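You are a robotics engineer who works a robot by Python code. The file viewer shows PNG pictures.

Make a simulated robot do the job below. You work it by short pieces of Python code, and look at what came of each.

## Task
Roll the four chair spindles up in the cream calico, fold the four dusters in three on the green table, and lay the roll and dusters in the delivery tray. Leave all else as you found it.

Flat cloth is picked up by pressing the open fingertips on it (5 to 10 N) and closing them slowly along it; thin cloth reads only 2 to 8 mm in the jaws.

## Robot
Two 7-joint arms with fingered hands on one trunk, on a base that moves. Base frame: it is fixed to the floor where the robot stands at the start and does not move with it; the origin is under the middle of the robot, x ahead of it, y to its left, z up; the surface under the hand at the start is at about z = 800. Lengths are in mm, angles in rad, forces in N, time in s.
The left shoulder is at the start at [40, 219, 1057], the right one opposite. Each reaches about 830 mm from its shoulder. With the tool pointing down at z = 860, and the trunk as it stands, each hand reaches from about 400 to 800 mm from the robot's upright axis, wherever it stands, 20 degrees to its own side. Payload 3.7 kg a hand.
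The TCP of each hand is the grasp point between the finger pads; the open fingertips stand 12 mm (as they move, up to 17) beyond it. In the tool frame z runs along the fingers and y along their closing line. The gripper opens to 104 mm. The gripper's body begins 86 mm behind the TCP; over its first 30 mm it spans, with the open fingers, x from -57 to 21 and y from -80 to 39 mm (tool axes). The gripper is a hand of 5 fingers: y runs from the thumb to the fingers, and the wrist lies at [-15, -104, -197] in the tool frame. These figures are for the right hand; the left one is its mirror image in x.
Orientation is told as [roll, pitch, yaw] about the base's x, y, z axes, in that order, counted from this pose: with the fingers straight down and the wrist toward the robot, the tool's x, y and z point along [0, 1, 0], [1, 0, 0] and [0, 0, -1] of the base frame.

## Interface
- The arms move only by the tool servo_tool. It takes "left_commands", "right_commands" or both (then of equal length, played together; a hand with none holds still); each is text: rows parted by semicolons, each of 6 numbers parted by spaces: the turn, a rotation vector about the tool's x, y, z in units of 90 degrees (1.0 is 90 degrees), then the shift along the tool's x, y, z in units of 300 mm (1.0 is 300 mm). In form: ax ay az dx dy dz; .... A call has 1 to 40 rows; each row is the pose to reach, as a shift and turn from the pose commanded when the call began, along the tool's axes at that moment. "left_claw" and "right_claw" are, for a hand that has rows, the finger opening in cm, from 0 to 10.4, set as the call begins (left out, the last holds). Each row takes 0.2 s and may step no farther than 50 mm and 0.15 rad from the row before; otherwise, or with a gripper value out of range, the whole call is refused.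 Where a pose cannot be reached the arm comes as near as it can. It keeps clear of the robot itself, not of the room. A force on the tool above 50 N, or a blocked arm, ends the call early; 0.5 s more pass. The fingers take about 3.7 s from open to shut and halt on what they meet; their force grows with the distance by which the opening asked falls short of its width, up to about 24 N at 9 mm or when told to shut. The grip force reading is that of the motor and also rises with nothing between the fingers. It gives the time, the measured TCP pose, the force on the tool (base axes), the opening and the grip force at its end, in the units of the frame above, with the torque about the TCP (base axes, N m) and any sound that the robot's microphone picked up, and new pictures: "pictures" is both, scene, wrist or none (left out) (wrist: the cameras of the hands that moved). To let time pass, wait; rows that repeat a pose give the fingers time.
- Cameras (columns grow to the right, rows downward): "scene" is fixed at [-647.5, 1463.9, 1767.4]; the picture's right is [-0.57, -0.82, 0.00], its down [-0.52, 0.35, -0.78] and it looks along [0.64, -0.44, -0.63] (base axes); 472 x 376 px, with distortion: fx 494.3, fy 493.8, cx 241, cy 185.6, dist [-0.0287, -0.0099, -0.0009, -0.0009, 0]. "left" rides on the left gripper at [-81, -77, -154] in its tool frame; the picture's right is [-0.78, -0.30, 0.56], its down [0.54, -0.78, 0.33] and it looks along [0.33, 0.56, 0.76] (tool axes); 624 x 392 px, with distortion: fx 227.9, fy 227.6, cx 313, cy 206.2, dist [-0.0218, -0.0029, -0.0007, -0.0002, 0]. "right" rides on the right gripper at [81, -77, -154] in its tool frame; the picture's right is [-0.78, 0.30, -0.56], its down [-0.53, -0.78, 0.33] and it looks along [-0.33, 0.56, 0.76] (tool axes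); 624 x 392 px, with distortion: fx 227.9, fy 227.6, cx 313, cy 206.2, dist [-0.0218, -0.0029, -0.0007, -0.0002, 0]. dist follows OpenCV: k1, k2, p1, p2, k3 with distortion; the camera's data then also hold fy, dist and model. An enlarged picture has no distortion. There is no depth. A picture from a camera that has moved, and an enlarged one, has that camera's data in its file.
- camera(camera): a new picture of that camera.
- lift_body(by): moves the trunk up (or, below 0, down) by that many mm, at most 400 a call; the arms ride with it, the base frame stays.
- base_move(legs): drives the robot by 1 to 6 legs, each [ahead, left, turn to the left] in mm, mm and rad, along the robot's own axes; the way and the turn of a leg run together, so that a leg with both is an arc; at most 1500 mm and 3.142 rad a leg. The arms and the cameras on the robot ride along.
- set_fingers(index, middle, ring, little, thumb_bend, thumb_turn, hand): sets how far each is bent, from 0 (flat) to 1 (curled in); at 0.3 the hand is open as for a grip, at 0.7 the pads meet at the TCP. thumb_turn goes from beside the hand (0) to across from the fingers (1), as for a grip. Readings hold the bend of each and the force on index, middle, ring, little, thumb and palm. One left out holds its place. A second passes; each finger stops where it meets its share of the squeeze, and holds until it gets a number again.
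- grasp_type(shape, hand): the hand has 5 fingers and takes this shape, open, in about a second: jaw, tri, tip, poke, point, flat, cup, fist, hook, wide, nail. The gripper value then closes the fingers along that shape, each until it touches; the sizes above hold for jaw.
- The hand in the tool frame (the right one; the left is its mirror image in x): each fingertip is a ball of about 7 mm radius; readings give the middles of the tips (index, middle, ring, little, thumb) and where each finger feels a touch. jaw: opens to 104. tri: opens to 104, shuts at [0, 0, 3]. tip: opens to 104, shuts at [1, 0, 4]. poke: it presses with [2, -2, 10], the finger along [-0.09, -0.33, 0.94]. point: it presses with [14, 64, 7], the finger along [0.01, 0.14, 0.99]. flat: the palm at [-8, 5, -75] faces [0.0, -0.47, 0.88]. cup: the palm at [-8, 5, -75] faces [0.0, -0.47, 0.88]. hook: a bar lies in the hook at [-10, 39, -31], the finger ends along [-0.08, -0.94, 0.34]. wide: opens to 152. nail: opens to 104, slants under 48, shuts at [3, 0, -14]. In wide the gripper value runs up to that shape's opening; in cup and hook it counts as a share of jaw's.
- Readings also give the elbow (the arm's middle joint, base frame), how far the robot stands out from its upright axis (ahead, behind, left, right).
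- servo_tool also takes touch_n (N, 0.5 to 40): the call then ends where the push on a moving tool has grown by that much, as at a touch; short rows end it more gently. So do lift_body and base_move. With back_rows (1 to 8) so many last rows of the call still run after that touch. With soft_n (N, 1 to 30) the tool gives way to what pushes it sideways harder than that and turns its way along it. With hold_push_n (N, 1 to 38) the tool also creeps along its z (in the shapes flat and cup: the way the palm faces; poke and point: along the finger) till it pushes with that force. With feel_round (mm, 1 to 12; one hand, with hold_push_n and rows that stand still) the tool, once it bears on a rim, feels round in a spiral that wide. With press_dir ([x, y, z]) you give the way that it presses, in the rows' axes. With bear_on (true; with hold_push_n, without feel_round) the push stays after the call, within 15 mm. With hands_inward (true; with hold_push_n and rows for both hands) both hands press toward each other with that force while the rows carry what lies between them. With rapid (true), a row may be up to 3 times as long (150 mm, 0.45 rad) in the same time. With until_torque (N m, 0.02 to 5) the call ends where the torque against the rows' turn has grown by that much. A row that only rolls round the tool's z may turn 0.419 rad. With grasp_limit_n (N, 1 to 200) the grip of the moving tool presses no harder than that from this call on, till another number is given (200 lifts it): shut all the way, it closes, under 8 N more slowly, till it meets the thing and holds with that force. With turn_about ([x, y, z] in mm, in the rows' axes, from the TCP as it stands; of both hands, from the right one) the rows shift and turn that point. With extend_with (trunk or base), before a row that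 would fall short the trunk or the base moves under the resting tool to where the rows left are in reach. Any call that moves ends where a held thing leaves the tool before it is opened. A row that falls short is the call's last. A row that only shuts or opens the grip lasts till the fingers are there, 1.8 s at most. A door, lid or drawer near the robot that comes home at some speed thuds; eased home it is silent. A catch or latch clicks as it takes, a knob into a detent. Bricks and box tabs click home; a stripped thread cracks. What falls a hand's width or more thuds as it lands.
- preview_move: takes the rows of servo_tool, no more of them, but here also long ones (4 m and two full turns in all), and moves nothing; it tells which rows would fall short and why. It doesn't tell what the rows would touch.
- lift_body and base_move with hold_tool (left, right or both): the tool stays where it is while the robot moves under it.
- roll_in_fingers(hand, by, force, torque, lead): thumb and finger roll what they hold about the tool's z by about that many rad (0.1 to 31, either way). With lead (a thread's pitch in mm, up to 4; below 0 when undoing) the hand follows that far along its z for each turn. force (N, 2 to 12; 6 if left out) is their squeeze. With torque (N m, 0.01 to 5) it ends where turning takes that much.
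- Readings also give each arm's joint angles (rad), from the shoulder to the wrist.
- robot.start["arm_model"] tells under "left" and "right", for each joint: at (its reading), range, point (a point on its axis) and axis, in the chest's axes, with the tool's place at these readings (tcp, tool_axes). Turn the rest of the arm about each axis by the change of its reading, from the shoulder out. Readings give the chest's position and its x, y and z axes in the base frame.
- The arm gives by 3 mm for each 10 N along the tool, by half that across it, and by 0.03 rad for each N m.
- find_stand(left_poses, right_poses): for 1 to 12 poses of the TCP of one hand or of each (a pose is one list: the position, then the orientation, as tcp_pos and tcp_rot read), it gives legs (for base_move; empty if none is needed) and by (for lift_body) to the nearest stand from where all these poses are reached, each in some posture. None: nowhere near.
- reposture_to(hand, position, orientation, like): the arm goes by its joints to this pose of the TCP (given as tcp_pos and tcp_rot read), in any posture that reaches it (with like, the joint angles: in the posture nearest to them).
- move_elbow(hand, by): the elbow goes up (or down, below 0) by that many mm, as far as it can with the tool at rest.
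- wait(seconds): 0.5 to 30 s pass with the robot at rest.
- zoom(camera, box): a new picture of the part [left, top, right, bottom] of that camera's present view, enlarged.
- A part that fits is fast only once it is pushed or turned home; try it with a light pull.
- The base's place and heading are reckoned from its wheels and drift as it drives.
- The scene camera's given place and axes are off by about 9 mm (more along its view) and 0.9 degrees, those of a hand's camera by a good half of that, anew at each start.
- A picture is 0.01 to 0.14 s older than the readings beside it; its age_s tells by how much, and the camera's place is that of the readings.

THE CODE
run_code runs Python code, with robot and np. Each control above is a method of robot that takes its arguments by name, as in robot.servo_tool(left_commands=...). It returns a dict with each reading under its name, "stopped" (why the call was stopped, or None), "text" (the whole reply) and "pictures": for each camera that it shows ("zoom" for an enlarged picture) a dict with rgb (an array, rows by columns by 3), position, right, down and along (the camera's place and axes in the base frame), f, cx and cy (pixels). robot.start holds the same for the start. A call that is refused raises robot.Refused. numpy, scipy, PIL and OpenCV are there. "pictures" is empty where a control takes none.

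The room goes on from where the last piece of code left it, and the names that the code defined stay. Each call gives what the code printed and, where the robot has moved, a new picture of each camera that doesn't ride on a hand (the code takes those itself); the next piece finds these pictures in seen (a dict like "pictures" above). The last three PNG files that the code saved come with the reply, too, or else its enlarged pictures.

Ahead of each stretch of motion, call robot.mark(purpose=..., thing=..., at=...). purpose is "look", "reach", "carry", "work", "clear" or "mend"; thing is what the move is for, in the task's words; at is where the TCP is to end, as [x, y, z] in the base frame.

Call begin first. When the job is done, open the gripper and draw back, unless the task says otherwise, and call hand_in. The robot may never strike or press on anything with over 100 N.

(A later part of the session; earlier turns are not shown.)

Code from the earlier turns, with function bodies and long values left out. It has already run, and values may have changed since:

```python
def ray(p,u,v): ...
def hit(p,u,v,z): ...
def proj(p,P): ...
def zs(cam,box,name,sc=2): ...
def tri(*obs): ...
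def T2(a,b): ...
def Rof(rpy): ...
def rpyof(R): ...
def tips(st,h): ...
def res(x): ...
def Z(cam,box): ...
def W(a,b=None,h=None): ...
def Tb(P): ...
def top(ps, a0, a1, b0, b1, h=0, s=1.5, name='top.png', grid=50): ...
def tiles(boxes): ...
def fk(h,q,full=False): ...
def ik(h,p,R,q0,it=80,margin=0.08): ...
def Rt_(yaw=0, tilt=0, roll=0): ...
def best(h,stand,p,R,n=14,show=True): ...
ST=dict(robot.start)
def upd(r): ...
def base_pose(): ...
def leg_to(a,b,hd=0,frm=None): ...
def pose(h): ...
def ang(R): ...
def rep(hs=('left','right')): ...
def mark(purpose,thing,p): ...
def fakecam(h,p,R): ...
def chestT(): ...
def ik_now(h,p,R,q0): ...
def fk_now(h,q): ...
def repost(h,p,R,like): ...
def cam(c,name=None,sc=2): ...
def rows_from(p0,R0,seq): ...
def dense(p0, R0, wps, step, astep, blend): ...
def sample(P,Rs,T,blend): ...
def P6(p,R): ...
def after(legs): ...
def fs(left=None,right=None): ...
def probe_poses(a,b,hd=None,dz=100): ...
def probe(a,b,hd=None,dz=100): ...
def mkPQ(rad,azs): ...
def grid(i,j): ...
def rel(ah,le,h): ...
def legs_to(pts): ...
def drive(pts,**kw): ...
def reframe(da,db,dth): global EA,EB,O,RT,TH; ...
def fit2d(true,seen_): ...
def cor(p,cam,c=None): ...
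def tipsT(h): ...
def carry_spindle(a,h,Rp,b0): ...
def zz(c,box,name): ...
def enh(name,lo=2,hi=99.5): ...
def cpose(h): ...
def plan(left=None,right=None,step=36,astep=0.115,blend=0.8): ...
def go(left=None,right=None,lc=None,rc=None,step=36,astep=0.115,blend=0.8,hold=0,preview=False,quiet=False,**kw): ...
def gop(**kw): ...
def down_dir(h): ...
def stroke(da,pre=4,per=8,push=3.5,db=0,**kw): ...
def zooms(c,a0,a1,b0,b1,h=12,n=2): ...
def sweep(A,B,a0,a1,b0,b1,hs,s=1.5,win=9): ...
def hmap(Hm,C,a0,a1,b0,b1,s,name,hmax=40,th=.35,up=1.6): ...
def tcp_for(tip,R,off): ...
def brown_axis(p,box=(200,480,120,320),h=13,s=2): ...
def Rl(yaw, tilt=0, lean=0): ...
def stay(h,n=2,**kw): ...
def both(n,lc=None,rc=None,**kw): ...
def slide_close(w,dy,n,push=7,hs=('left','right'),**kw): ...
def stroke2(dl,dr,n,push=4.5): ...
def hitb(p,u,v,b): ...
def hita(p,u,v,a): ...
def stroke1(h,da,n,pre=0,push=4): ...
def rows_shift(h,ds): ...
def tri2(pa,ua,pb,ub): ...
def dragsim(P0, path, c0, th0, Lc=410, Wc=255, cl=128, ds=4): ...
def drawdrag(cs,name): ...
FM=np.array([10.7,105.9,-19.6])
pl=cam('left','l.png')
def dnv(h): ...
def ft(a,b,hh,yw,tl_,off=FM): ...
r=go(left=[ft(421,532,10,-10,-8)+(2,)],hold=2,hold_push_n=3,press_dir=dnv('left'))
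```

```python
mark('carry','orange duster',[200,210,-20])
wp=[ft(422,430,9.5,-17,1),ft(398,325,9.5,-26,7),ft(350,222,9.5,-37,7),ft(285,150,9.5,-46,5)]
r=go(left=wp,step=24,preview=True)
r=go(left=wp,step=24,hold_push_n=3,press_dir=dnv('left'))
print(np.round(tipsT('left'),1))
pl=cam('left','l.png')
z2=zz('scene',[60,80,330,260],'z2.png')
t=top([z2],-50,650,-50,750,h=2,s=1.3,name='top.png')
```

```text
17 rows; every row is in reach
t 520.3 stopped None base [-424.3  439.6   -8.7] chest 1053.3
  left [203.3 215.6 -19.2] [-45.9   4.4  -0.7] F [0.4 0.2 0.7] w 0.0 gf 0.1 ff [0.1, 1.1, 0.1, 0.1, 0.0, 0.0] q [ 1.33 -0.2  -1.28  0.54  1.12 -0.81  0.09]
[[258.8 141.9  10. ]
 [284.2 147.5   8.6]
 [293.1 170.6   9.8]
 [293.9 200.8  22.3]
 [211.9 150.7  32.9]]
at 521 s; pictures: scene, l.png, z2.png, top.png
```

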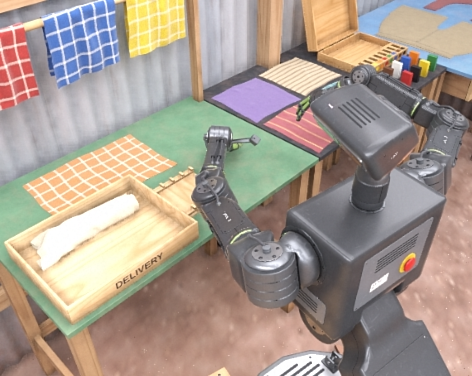

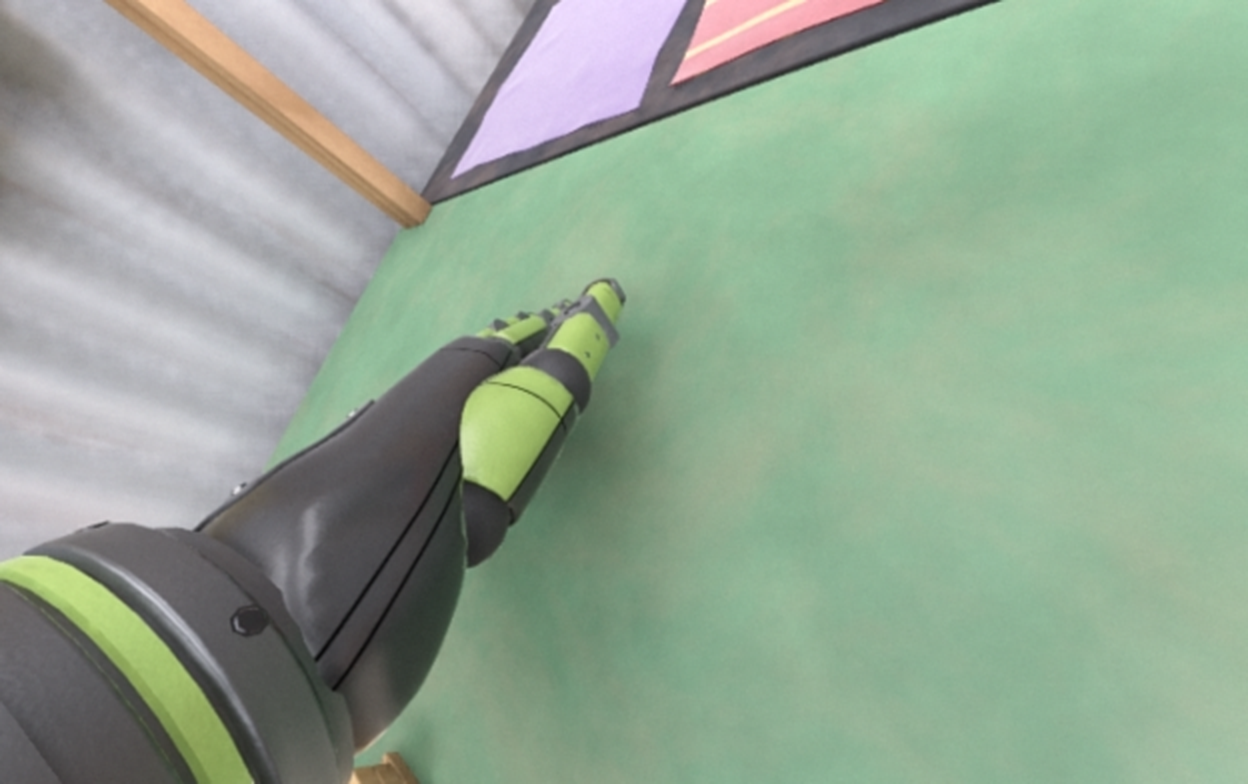

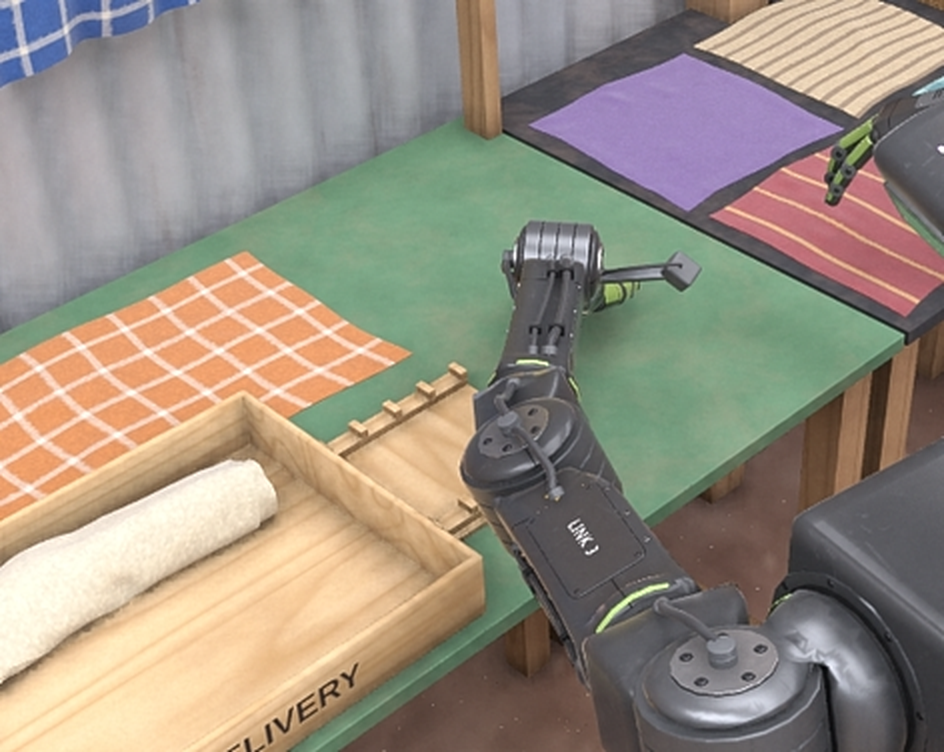

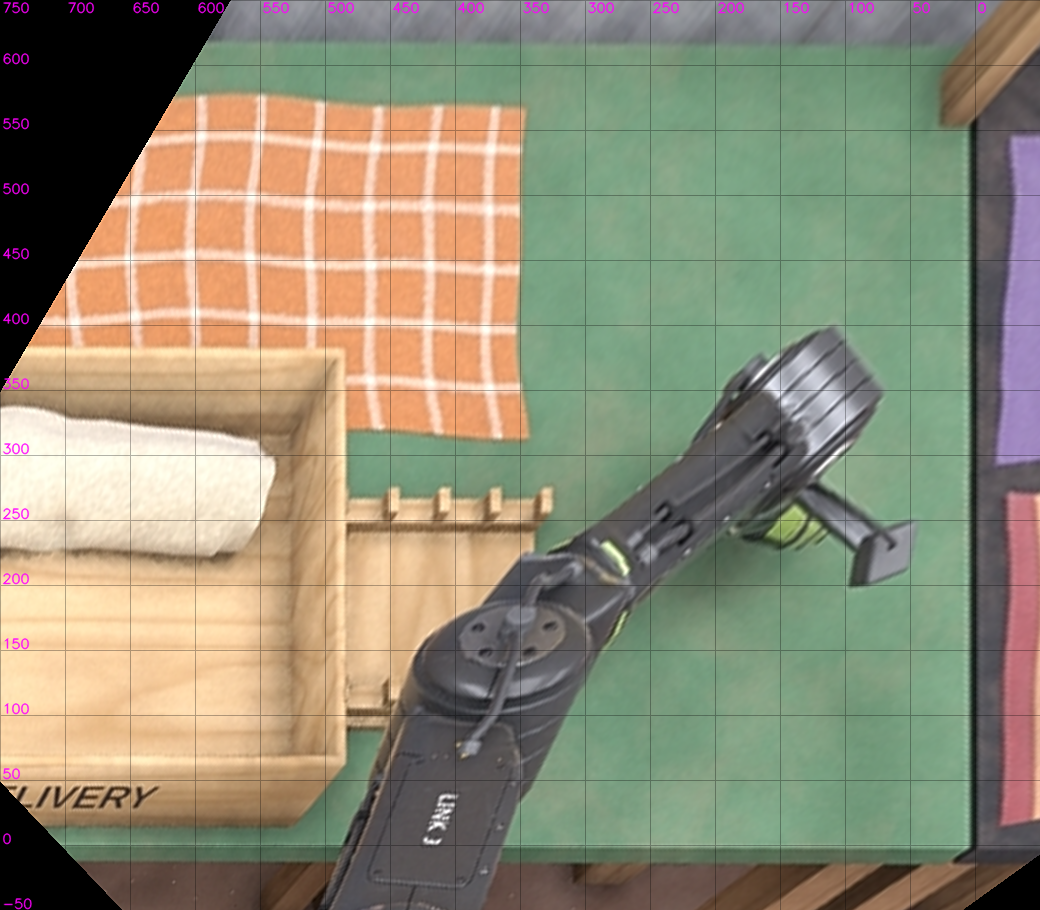

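```python
mark('mend','orange duster',[325,420,-18])
r=gop(left=[ft(300,185,42,-43,5),ft(400,350,45,-24,5),ft(420,392,30,-20,5),ft(420,392,13,-20,5)+(10,)])
r=go(left=[ft(420,392,5,-20,5)+(2.5,)],hold=2,hold_push_n=6,press_dir=dnv('left'))
print(np.round(tipsT('left'),1))
p0,R0=cpose('left'); h0=(p0+R0@FM)[2]; print('nominal tip h',h0)
mark('carry','orange duster',[255,265,-24])
wp=[ft(398,310,h0-1,-29,5),ft(350,222,h0-2,-39,5)]
r=go(left=wp,step=20,hold_push_n=6,press_dir=dnv('left'))
print(np.round(tipsT('left'),1))
z2=zz('scene',[60,80,330,260],'z2.png')
t=top([z2],-50,650,-50,750,h=2,s=1.3,name='top.png')
```

```text
11 rows; every row is in reach
t 525.1 stopped None base [-424.3  439.6   -8.7] chest 1051.8
  left [319.4 418.1 -16.6] [-20.2   5.    0.2] F [ 0.1 -0.   0.1] w 0.0 gf 0.0 ff [0.1, 0.0, 0.1, 0.0, 0.1, 0.1] q [ 1.38  0.11 -1.36  0.55  1.09 -0.79  0.32]
t 527.2 stopped None base [-424.2  439.6   -8.7] chest 1051.9
  left [321.1 416.6 -22.4] [-19.8   6.4   0. ] F [-0.7  0.2  7. ] w 96.0 gf 0.0 ff [0.0, 0.1, 0.0, 0.1, 0.0, 0.0] q [ 1.36  0.11 -1.37  0.55  1.07 -0.76  0.35]
[[404.7 373.1  12.5]
 [423.1 391.3  11.7]
 [419.9 415.3  12.4]
 [407.5 443.2  22.3]
 [355.5 362.1  31. ]]
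nominal tip h 8.810154303971089
t 529.9 stopped None base [-424.3  439.5   -8.7] chest 1052.0
  left [264.9 278.9 -17.3] [-38.6   5.4  -0.5] F [1.4 1.1 6.9] w 96.0 gf 0.1 ff [0.0, 0.0, 0.1, 0.0, 0.1, 0.1] q [ 1.38 -0.22 -1.2   0.24  1.22 -0.75 -0.12]
[[330.6 212.1  16.7]
 [352.1 222.4  11.3]
 [359.  245.1  15.7]
 [356.  276.   25.7]
 [280.8 216.1  35.5]]
at 530 s; pictures: scene, z2.png, top.png
```

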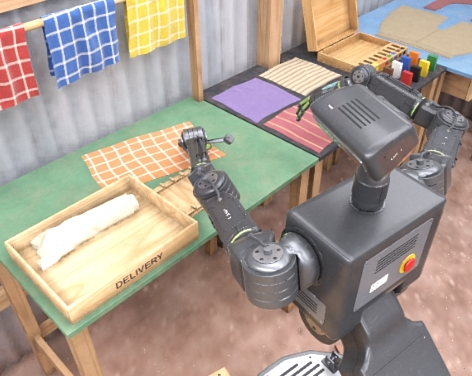

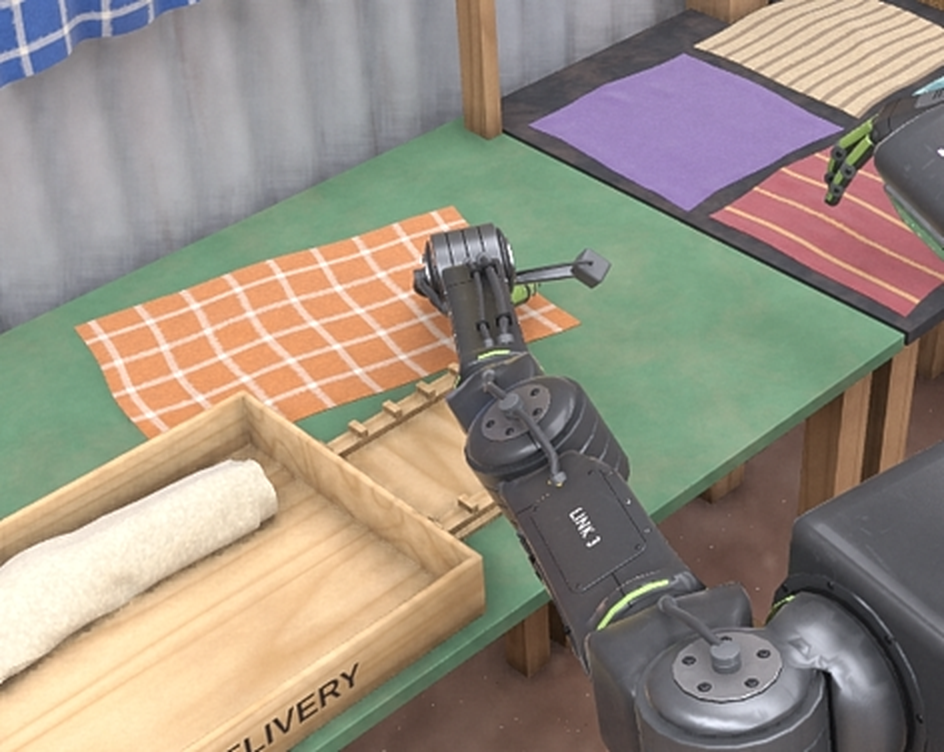

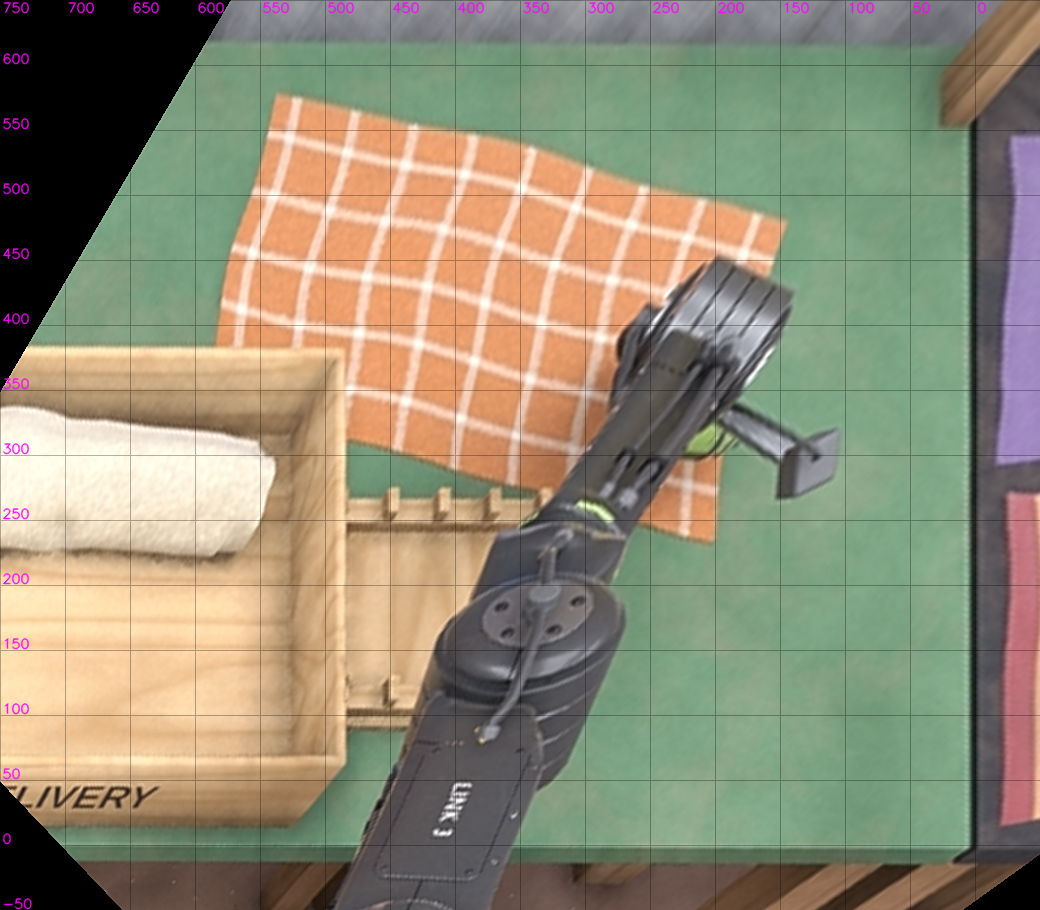

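```python
p0,R0=cpose('left'); h0=(p0+R0@FM)[2]; print('nominal tip h',h0)
mark('carry','orange duster',[110,250,-20])
wp=[ft(282,162,h0-1.5,-49,5),ft(200,136,h0-3,-68,5),ft(125,148,h0-4,-86,5)]
r=go(left=wp,step=20,astep=0.07,preview=True)
r=go(left=wp,step=20,astep=0.07,hold_push_n=6,press_dir=dnv('left'))
print(np.round(tipsT('left'),1))
z2=zz('scene',[100,80,370,260],'z2.png')
pl=cam('left','l.png')
t=top([z2],-80,650,-80,600,h=2,s=1.3,name='top.png')
```

```text
nominal tip h 12.056753754412291
15 rows; every row is in reach
t 531.6 stopped None base [-424.3  439.6   -8.7] chest 1054.3
  left [259.3 272.2 -17.3] [-39.6   5.   -0.6] F [1.  1.1 7. ] w 96.0 gf 0.0 ff [0.0, 0.1, 0.0, 0.0, 0.0, 0.0] q [ 1.38 -0.27 -1.12  0.17  1.18 -0.74 -0.18]
['left hand out of reach, approached as far as the arm can: row 2 (row 2: joint 4 at its end (1 is at the shoulder); short by 9.0 mm and 0.017 rad)']
[[324.1 204.3  16. ]
 [346.7 215.   11. ]
 [353.1 236.8  15. ]
 [350.7 267.7  25.1]
 [274.5 208.9  35.2]]
at 533 s; pictures: scene, z2.png, l.png, top.png
```

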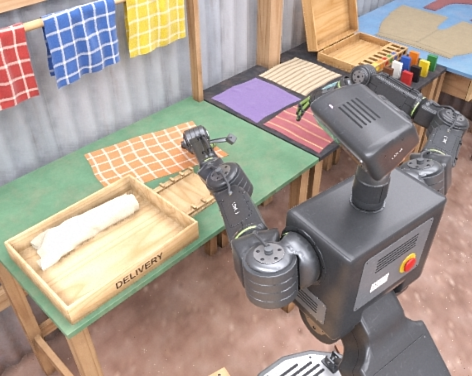

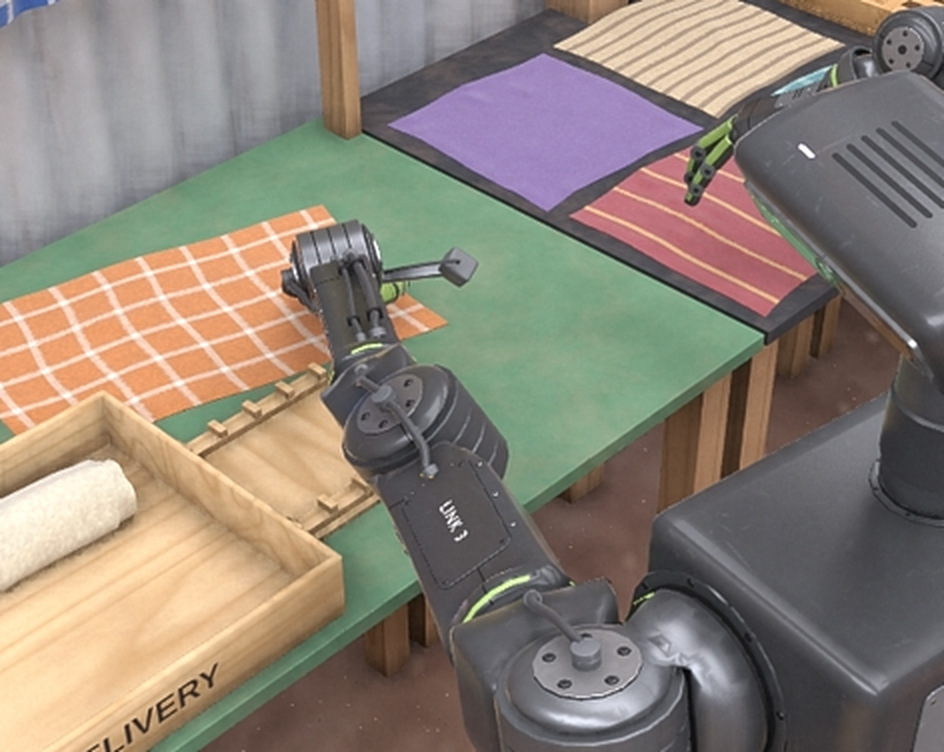

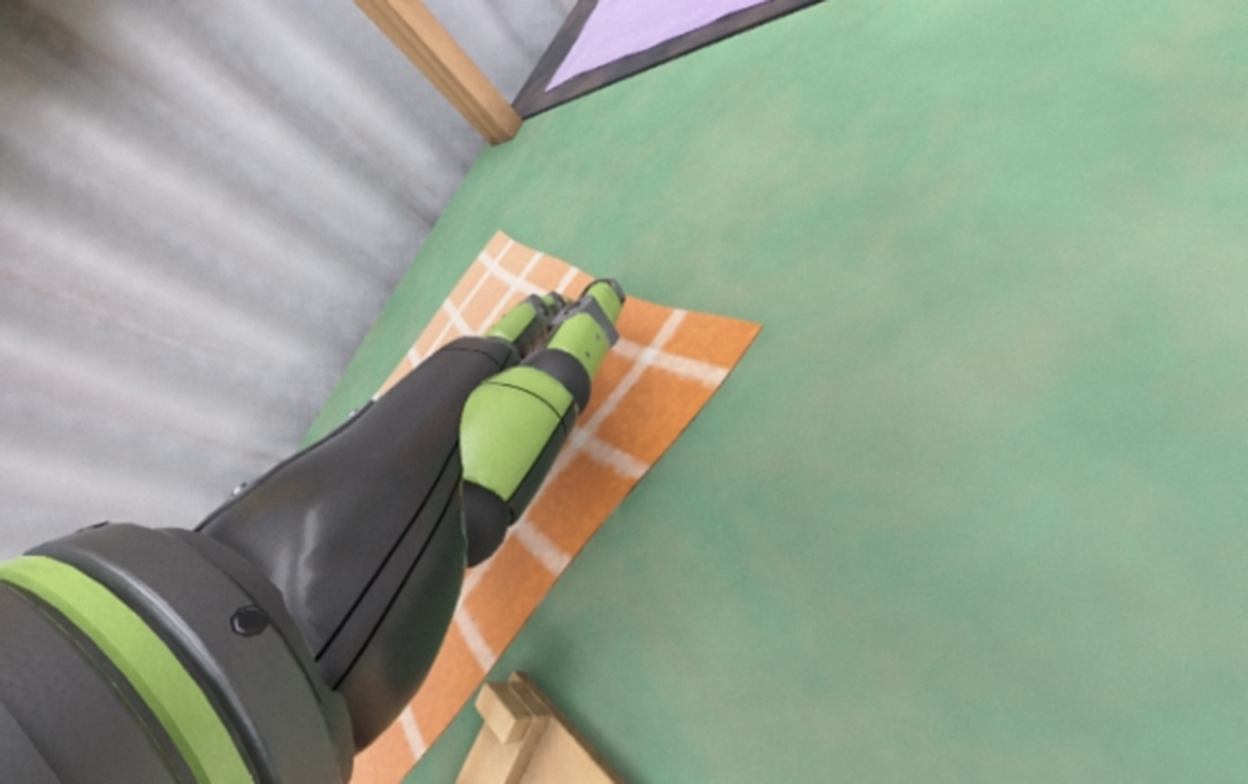

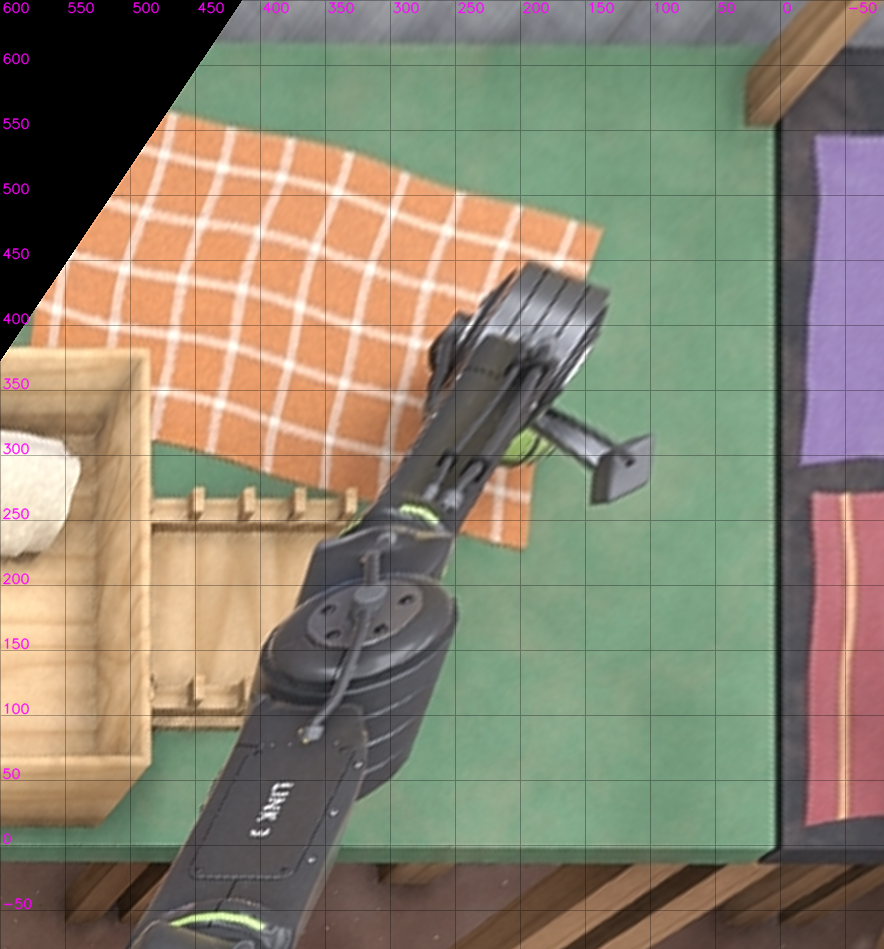

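```python
p0,R0=cpose('left'); h0=(p0+R0@FM)[2]; print('nominal tip h',h0)
wp=[ft(318,200,h0-0.5,-43,6),ft(262,163,h0-1.5,-51,6),ft(190,140,h0-3,-68,6),ft(125,148,h0-4,-85,6)]
q=np.array(ST['left_joint angles'])
for p_,R_ in wp:
    q,e1,e2,_=ik_now('left',p_,R_,q); print(np.round(q,2),round(e1,1))
r=go(left=wp,step=18,astep=0.07,hold_push_n=6,press_dir=dnv('left'))
print(np.round(tipsT('left'),1))
z2=zz('scene',[100,80,370,260],'z2.png')
pl=cam('left','l.png')
t=top([z2],-80,650,-80,600,h=2,s=1.3,name='top.png')
```

```text
nominal tip h 11.319982571991826
[ 1.3  -0.08 -1.22  0.61  1.06 -0.8   0.08] 0.0
[ 1.26 -0.03 -1.24  0.83  1.05 -0.85  0.09] 0.0
[ 1.22  0.03 -1.22  0.97  1.24 -0.89 -0.22] 0.0
[ 1.18  0.09 -1.18  1.05  1.44 -1.   -0.57] 0.0
t 535.1 stopped None base [-424.3  439.6   -8.7] chest 1053.4
  left [258.8 271.8 -17.4] [-40.2   5.2  -0.2] F [0.3 1.6 7.1] w 96.0 gf 0.1 ff [0.1, 0.0, 0.0, 0.1, 0.1, 0.0] q [ 1.41 -0.33 -1.17  0.03  1.31 -0.72 -0.29]
['left hand out of reach, approached as far as the arm can: row 2 (row 2: joint 4 at its end (1 is at the shoulder); short by 13.0 mm and 0.035 rad)']
[[322.6 203.1  16.2]
 [346.3 213.8  12.6]
 [351.9 235.3  15.4]
 [349.8 266.2  25.5]
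 [273.  208.3  35. ]]
at 536 s; pictures: scene, z2.png, l.png, top.png
```

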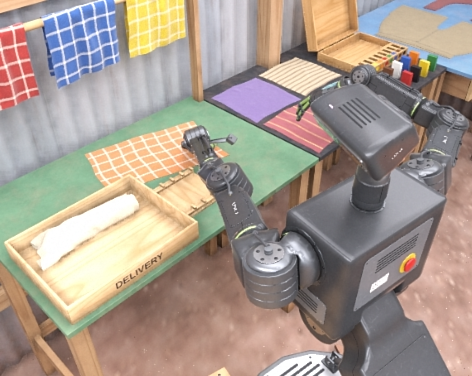

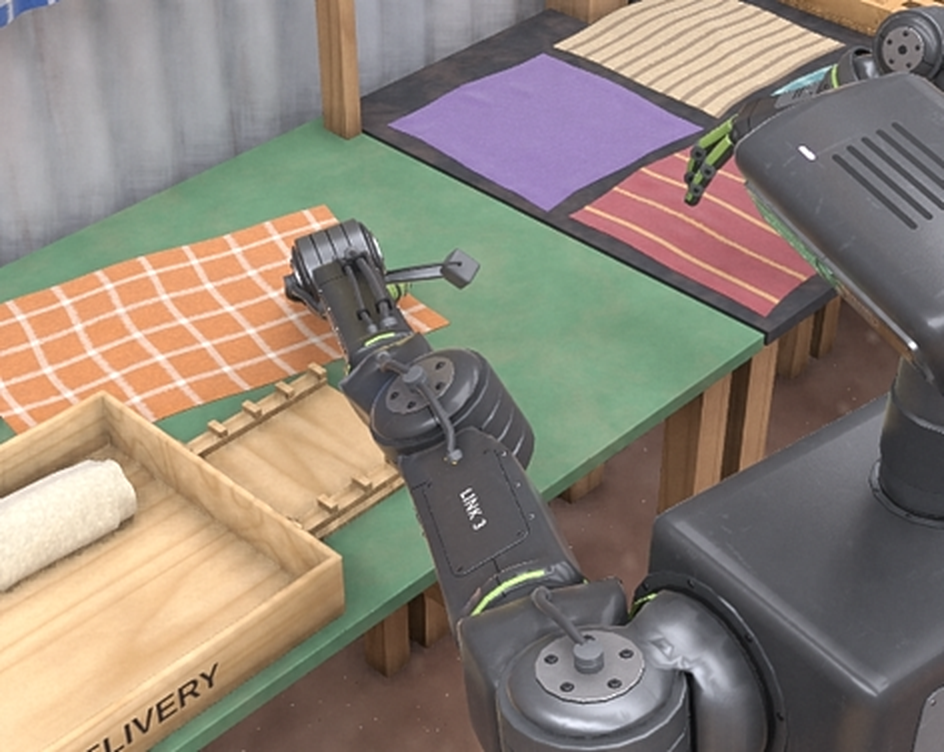

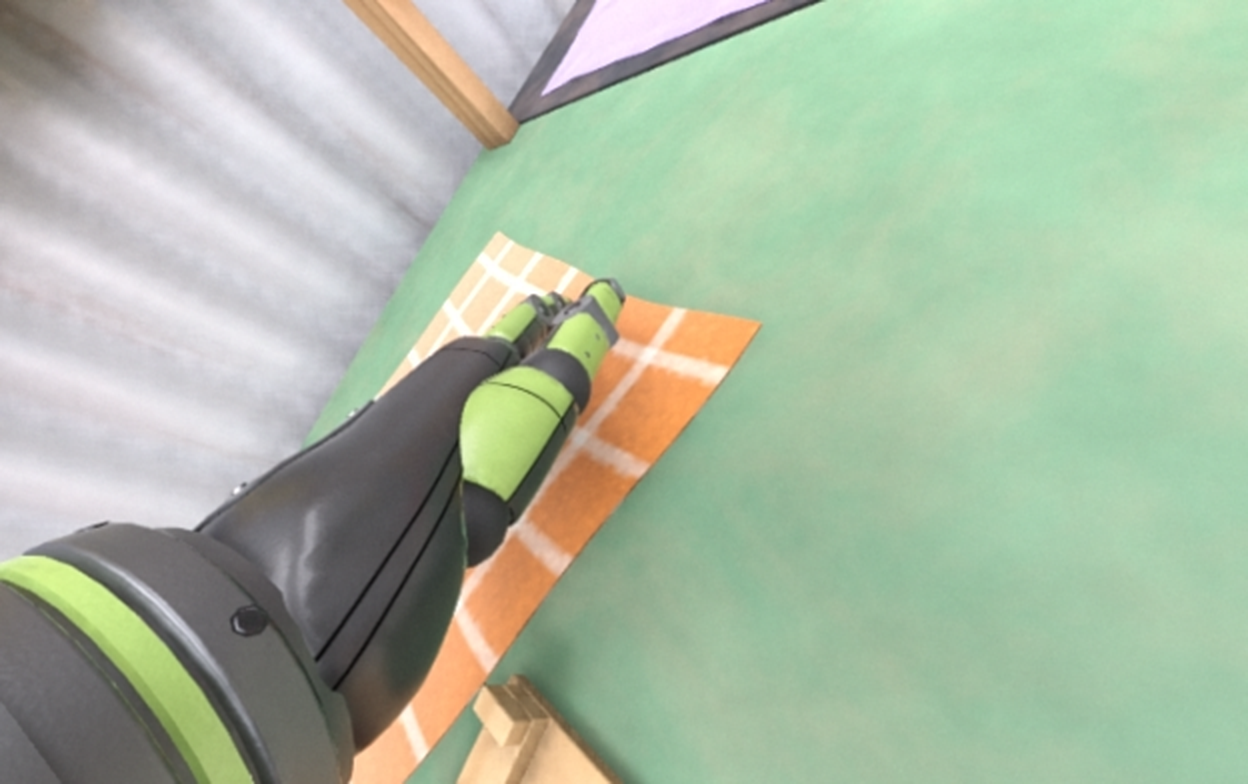

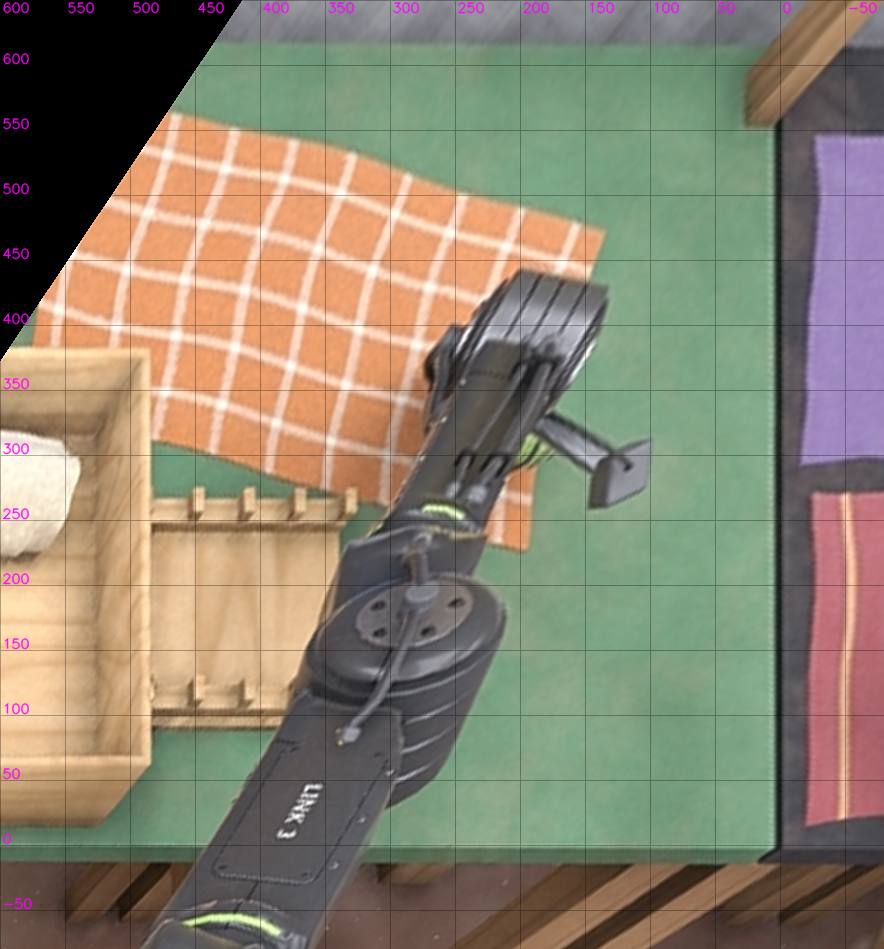

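```python
p0,R0=cpose('left'); h0=(p0+R0@FM)[2]; print('nominal tip h',h0)
wp=[ft(312,200,h0-1.5,-43,5.5)]
r=gop(left=wp,step=12,astep=0.07)
print(np.round(tipsT('left'),1))
pl=cam('left','l.png')
```

```text
nominal tip h 11.59602909862257
5 rows; every row is in reach
t 541.2 stopped None base [-424.3  439.6   -8.7] chest 1052.8
  left [227.5 264.5 -17.4] [-42.4   5.6  -0.4] F [1.5 0.7 6.9] w 96.0 gf 0.1 ff [0.1, 0.1, 0.0, 0.0, 0.1, 0.1] q [ 1.65 -0.13 -2.33  0.69  2.17 -0.44  0.13]
[[288.5 193.6  16.9]
 [311.6 203.1  12.3]
 [319.  224.6  16.1]
 [318.1 255.7  26. ]
 [239.  200.8  35.6]]
at 542 s; pictures: scene, l.png
```

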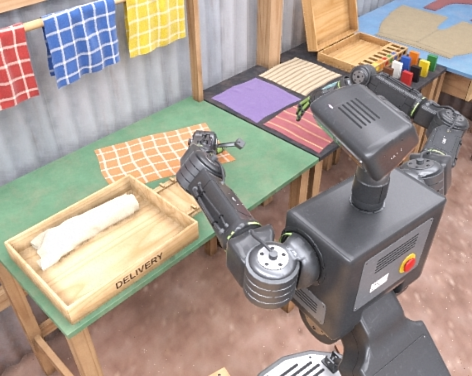

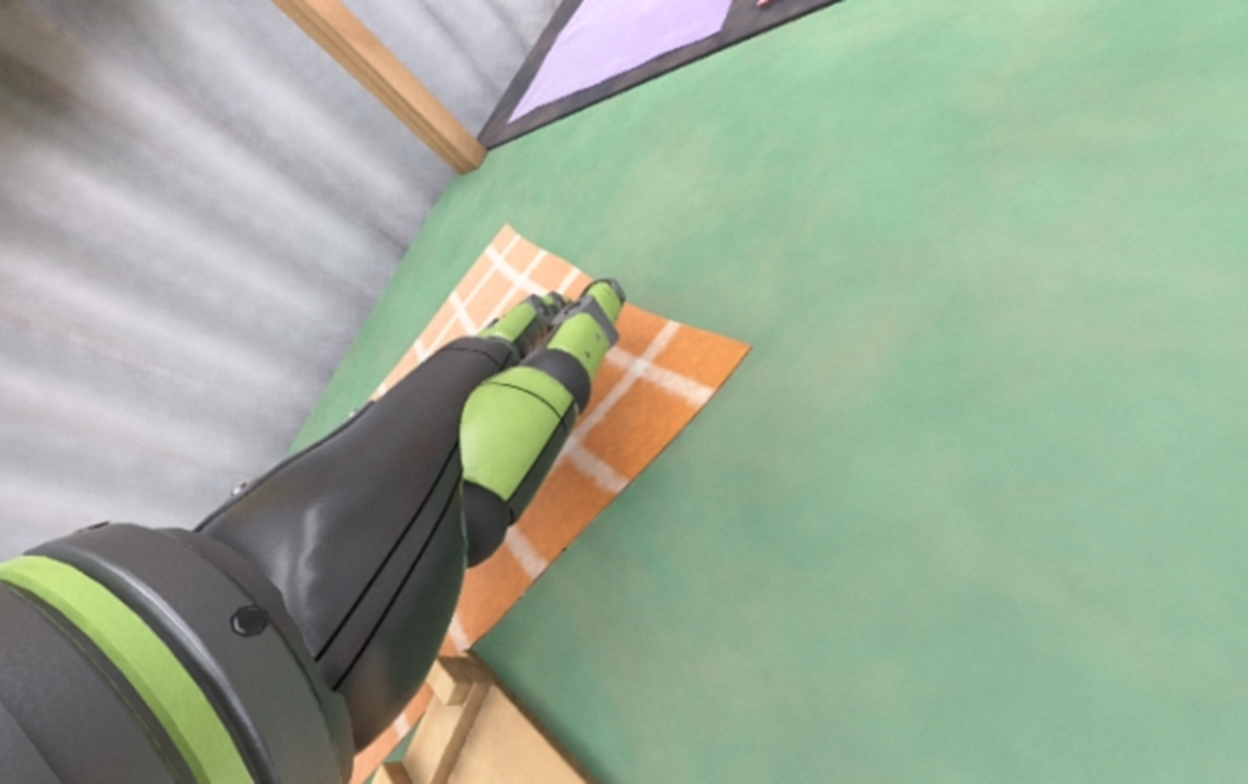

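```python
p0,R0=cpose('left'); h0=(p0+R0@FM)[2]; print('nominal tip h',h0)
wp=[ft(268,155,h0-0.5,-52,5.5),ft(195,132,h0-1,-69,5.5),ft(125,144,h0-1.5,-86,5.5)]
r=gop(left=wp,step=20,astep=0.07)
print(np.round(tipsT('left'),1))
z2=zz('scene',[100,80,370,260],'z2.png')
pl=cam('left','l.png')
t=top([z2],-80,650,-80,600,h=2,s=1.3,name='top.png')
```

```text
nominal tip h 10.096029098622623
13 rows; every row is in reach
t 546.9 stopped None base [-424.3  439.6   -8.7] chest 1052.5
  left [101.3 248.8 -20.5] [-86.1   5.4  -1.3] F [0.3 0.6 2.6] w 96.0 gf 0.0 ff [0.1, 0.1, 0.0, 0.1, 0.1, 0.0] q [ 1.43  0.11 -1.63  1.03  1.92 -0.79 -0.62]
[[ 96.9 155.3  13.6]
 [118.4 146.7   8.4]
 [140.3 156.6  12.1]
 [161.3 179.7  21.7]
 [ 66.4 194.7  32.9]]
at 548 s; pictures: scene, z2.png, l.png, top.png
```

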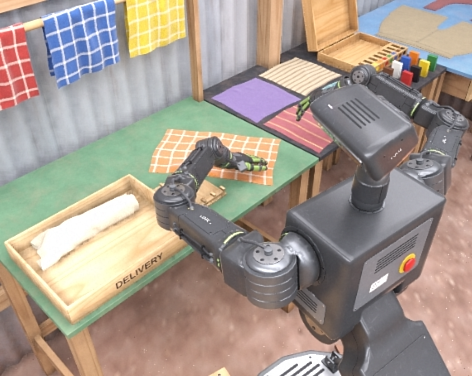

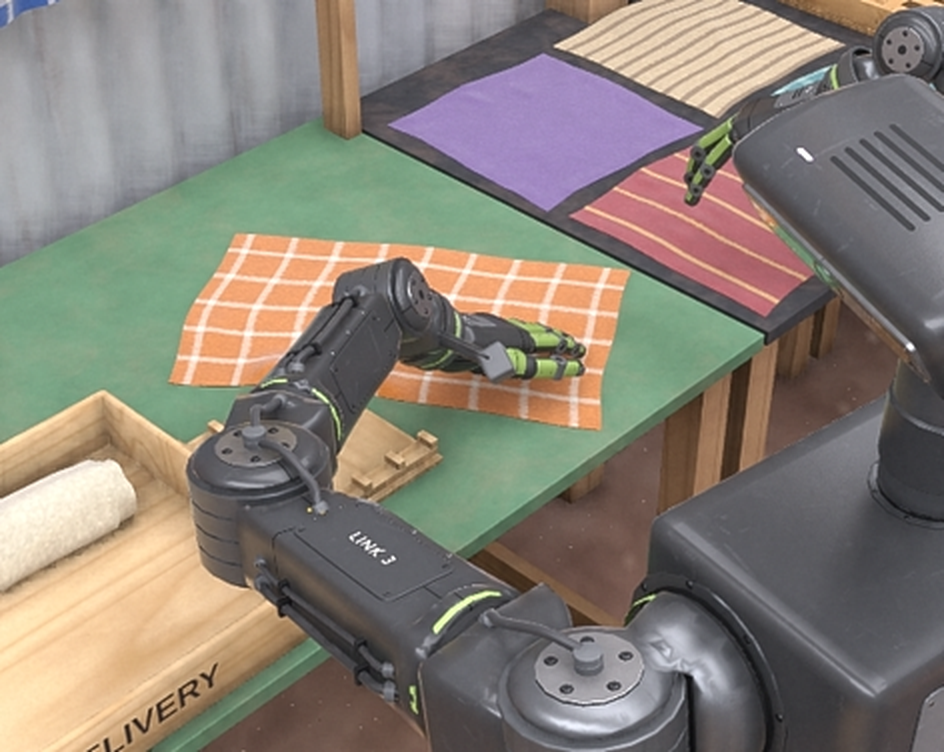

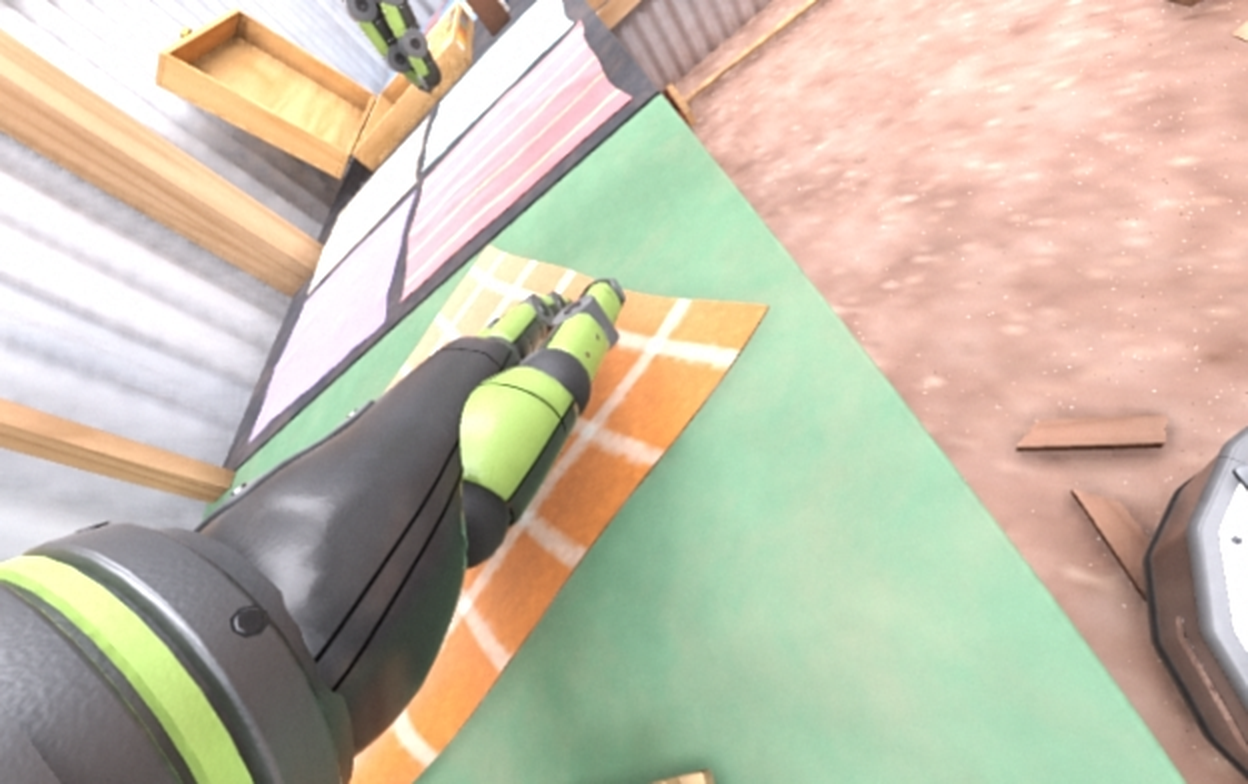

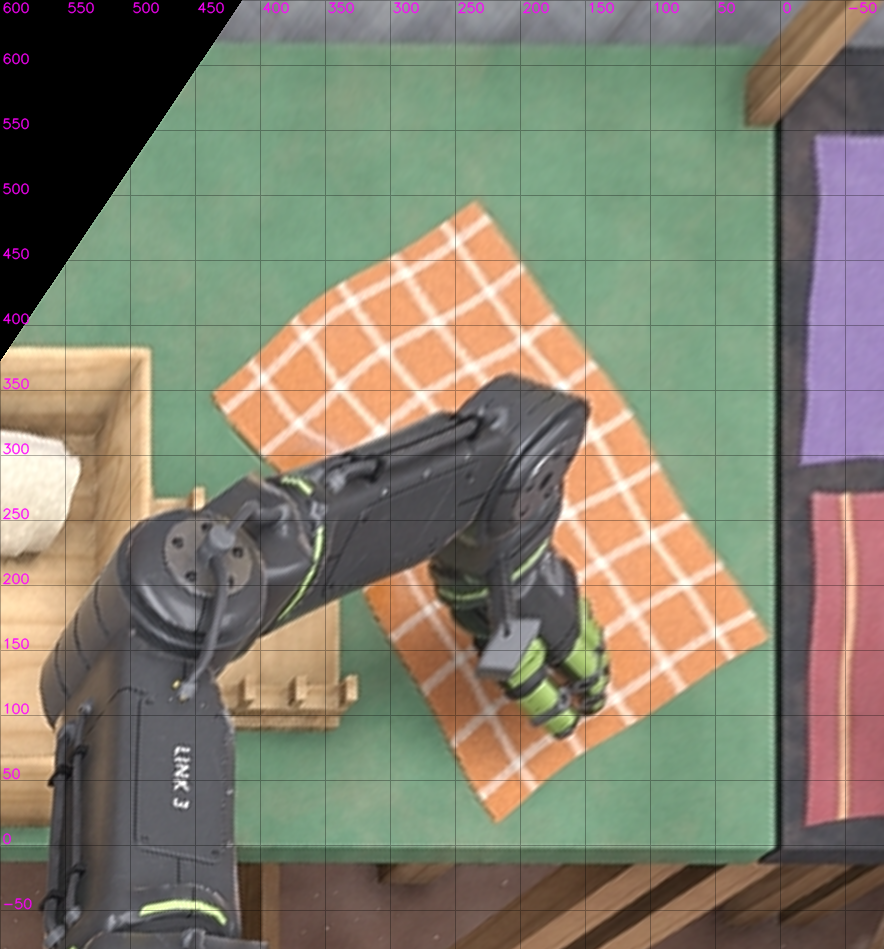

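```python
p0,R0=cpose('left'); h0=(p0+R0@FM)[2]; print('nominal tip h',h0)
mark('carry','orange duster',[55,262,-22])
wp=[ft(108,148,h0-2,-91,5.5),ft(65,160,h0-2.5,-108,5.5),ft(12,174,h0-2.5,-121,5.5)]
q=np.array(ST['left_joint angles'])
for p_,R_ in wp:
    q,e1,e2,_=ik_now('left',p_,R_,q); print(np.round(q,2),round(e1,1))
r=go(left=wp,step=18,astep=0.06,preview=True)
r=go(left=wp,step=18,astep=0.06,hold_push_n=5,press_dir=dnv('left'))
print(np.round(tipsT('left'),1))
z2=zz('scene',[130,80,370,260],'z2.png')
pl=cam('left','l.png')
t=top([z2],-80,500,-80,500,h=2,s=1.6,name='top.png')
```

```text
nominal tip h 8.596029098622619
[ 1.41  0.12 -1.61  1.01  1.94 -0.83 -0.74] 0.0
[ 1.37  0.06 -1.51  0.85  2.06 -1.08 -1.14] 0.0
[ 1.36  0.05 -1.5   0.87  2.09 -1.22 -1.3 ] 0.0
12 rows; every row is in reach
t 551.2 stopped None base [-424.3  439.6   -8.7] chest 1052.5
  left [ 50.3 270.  -24.3] [-121.     6.5   -1.4] F [ 1.  -0.1  4.5] w 96.0 gf 0.0 ff [0.0, 0.0, 0.1, 0.0, 0.0, 0.0] q [ 1.34  0.04 -1.46  0.86  2.07 -1.25 -1.29]
[[ -6.5 196.3  11.6]
 [  7.2 176.1   5.8]
 [ 29.9 172.5  10. ]
 [ 60.4 179.6  19.2]
 [ -8.7 246.4  30.1]]
at 552 s; pictures: scene, z2.png, l.png, top.png
```

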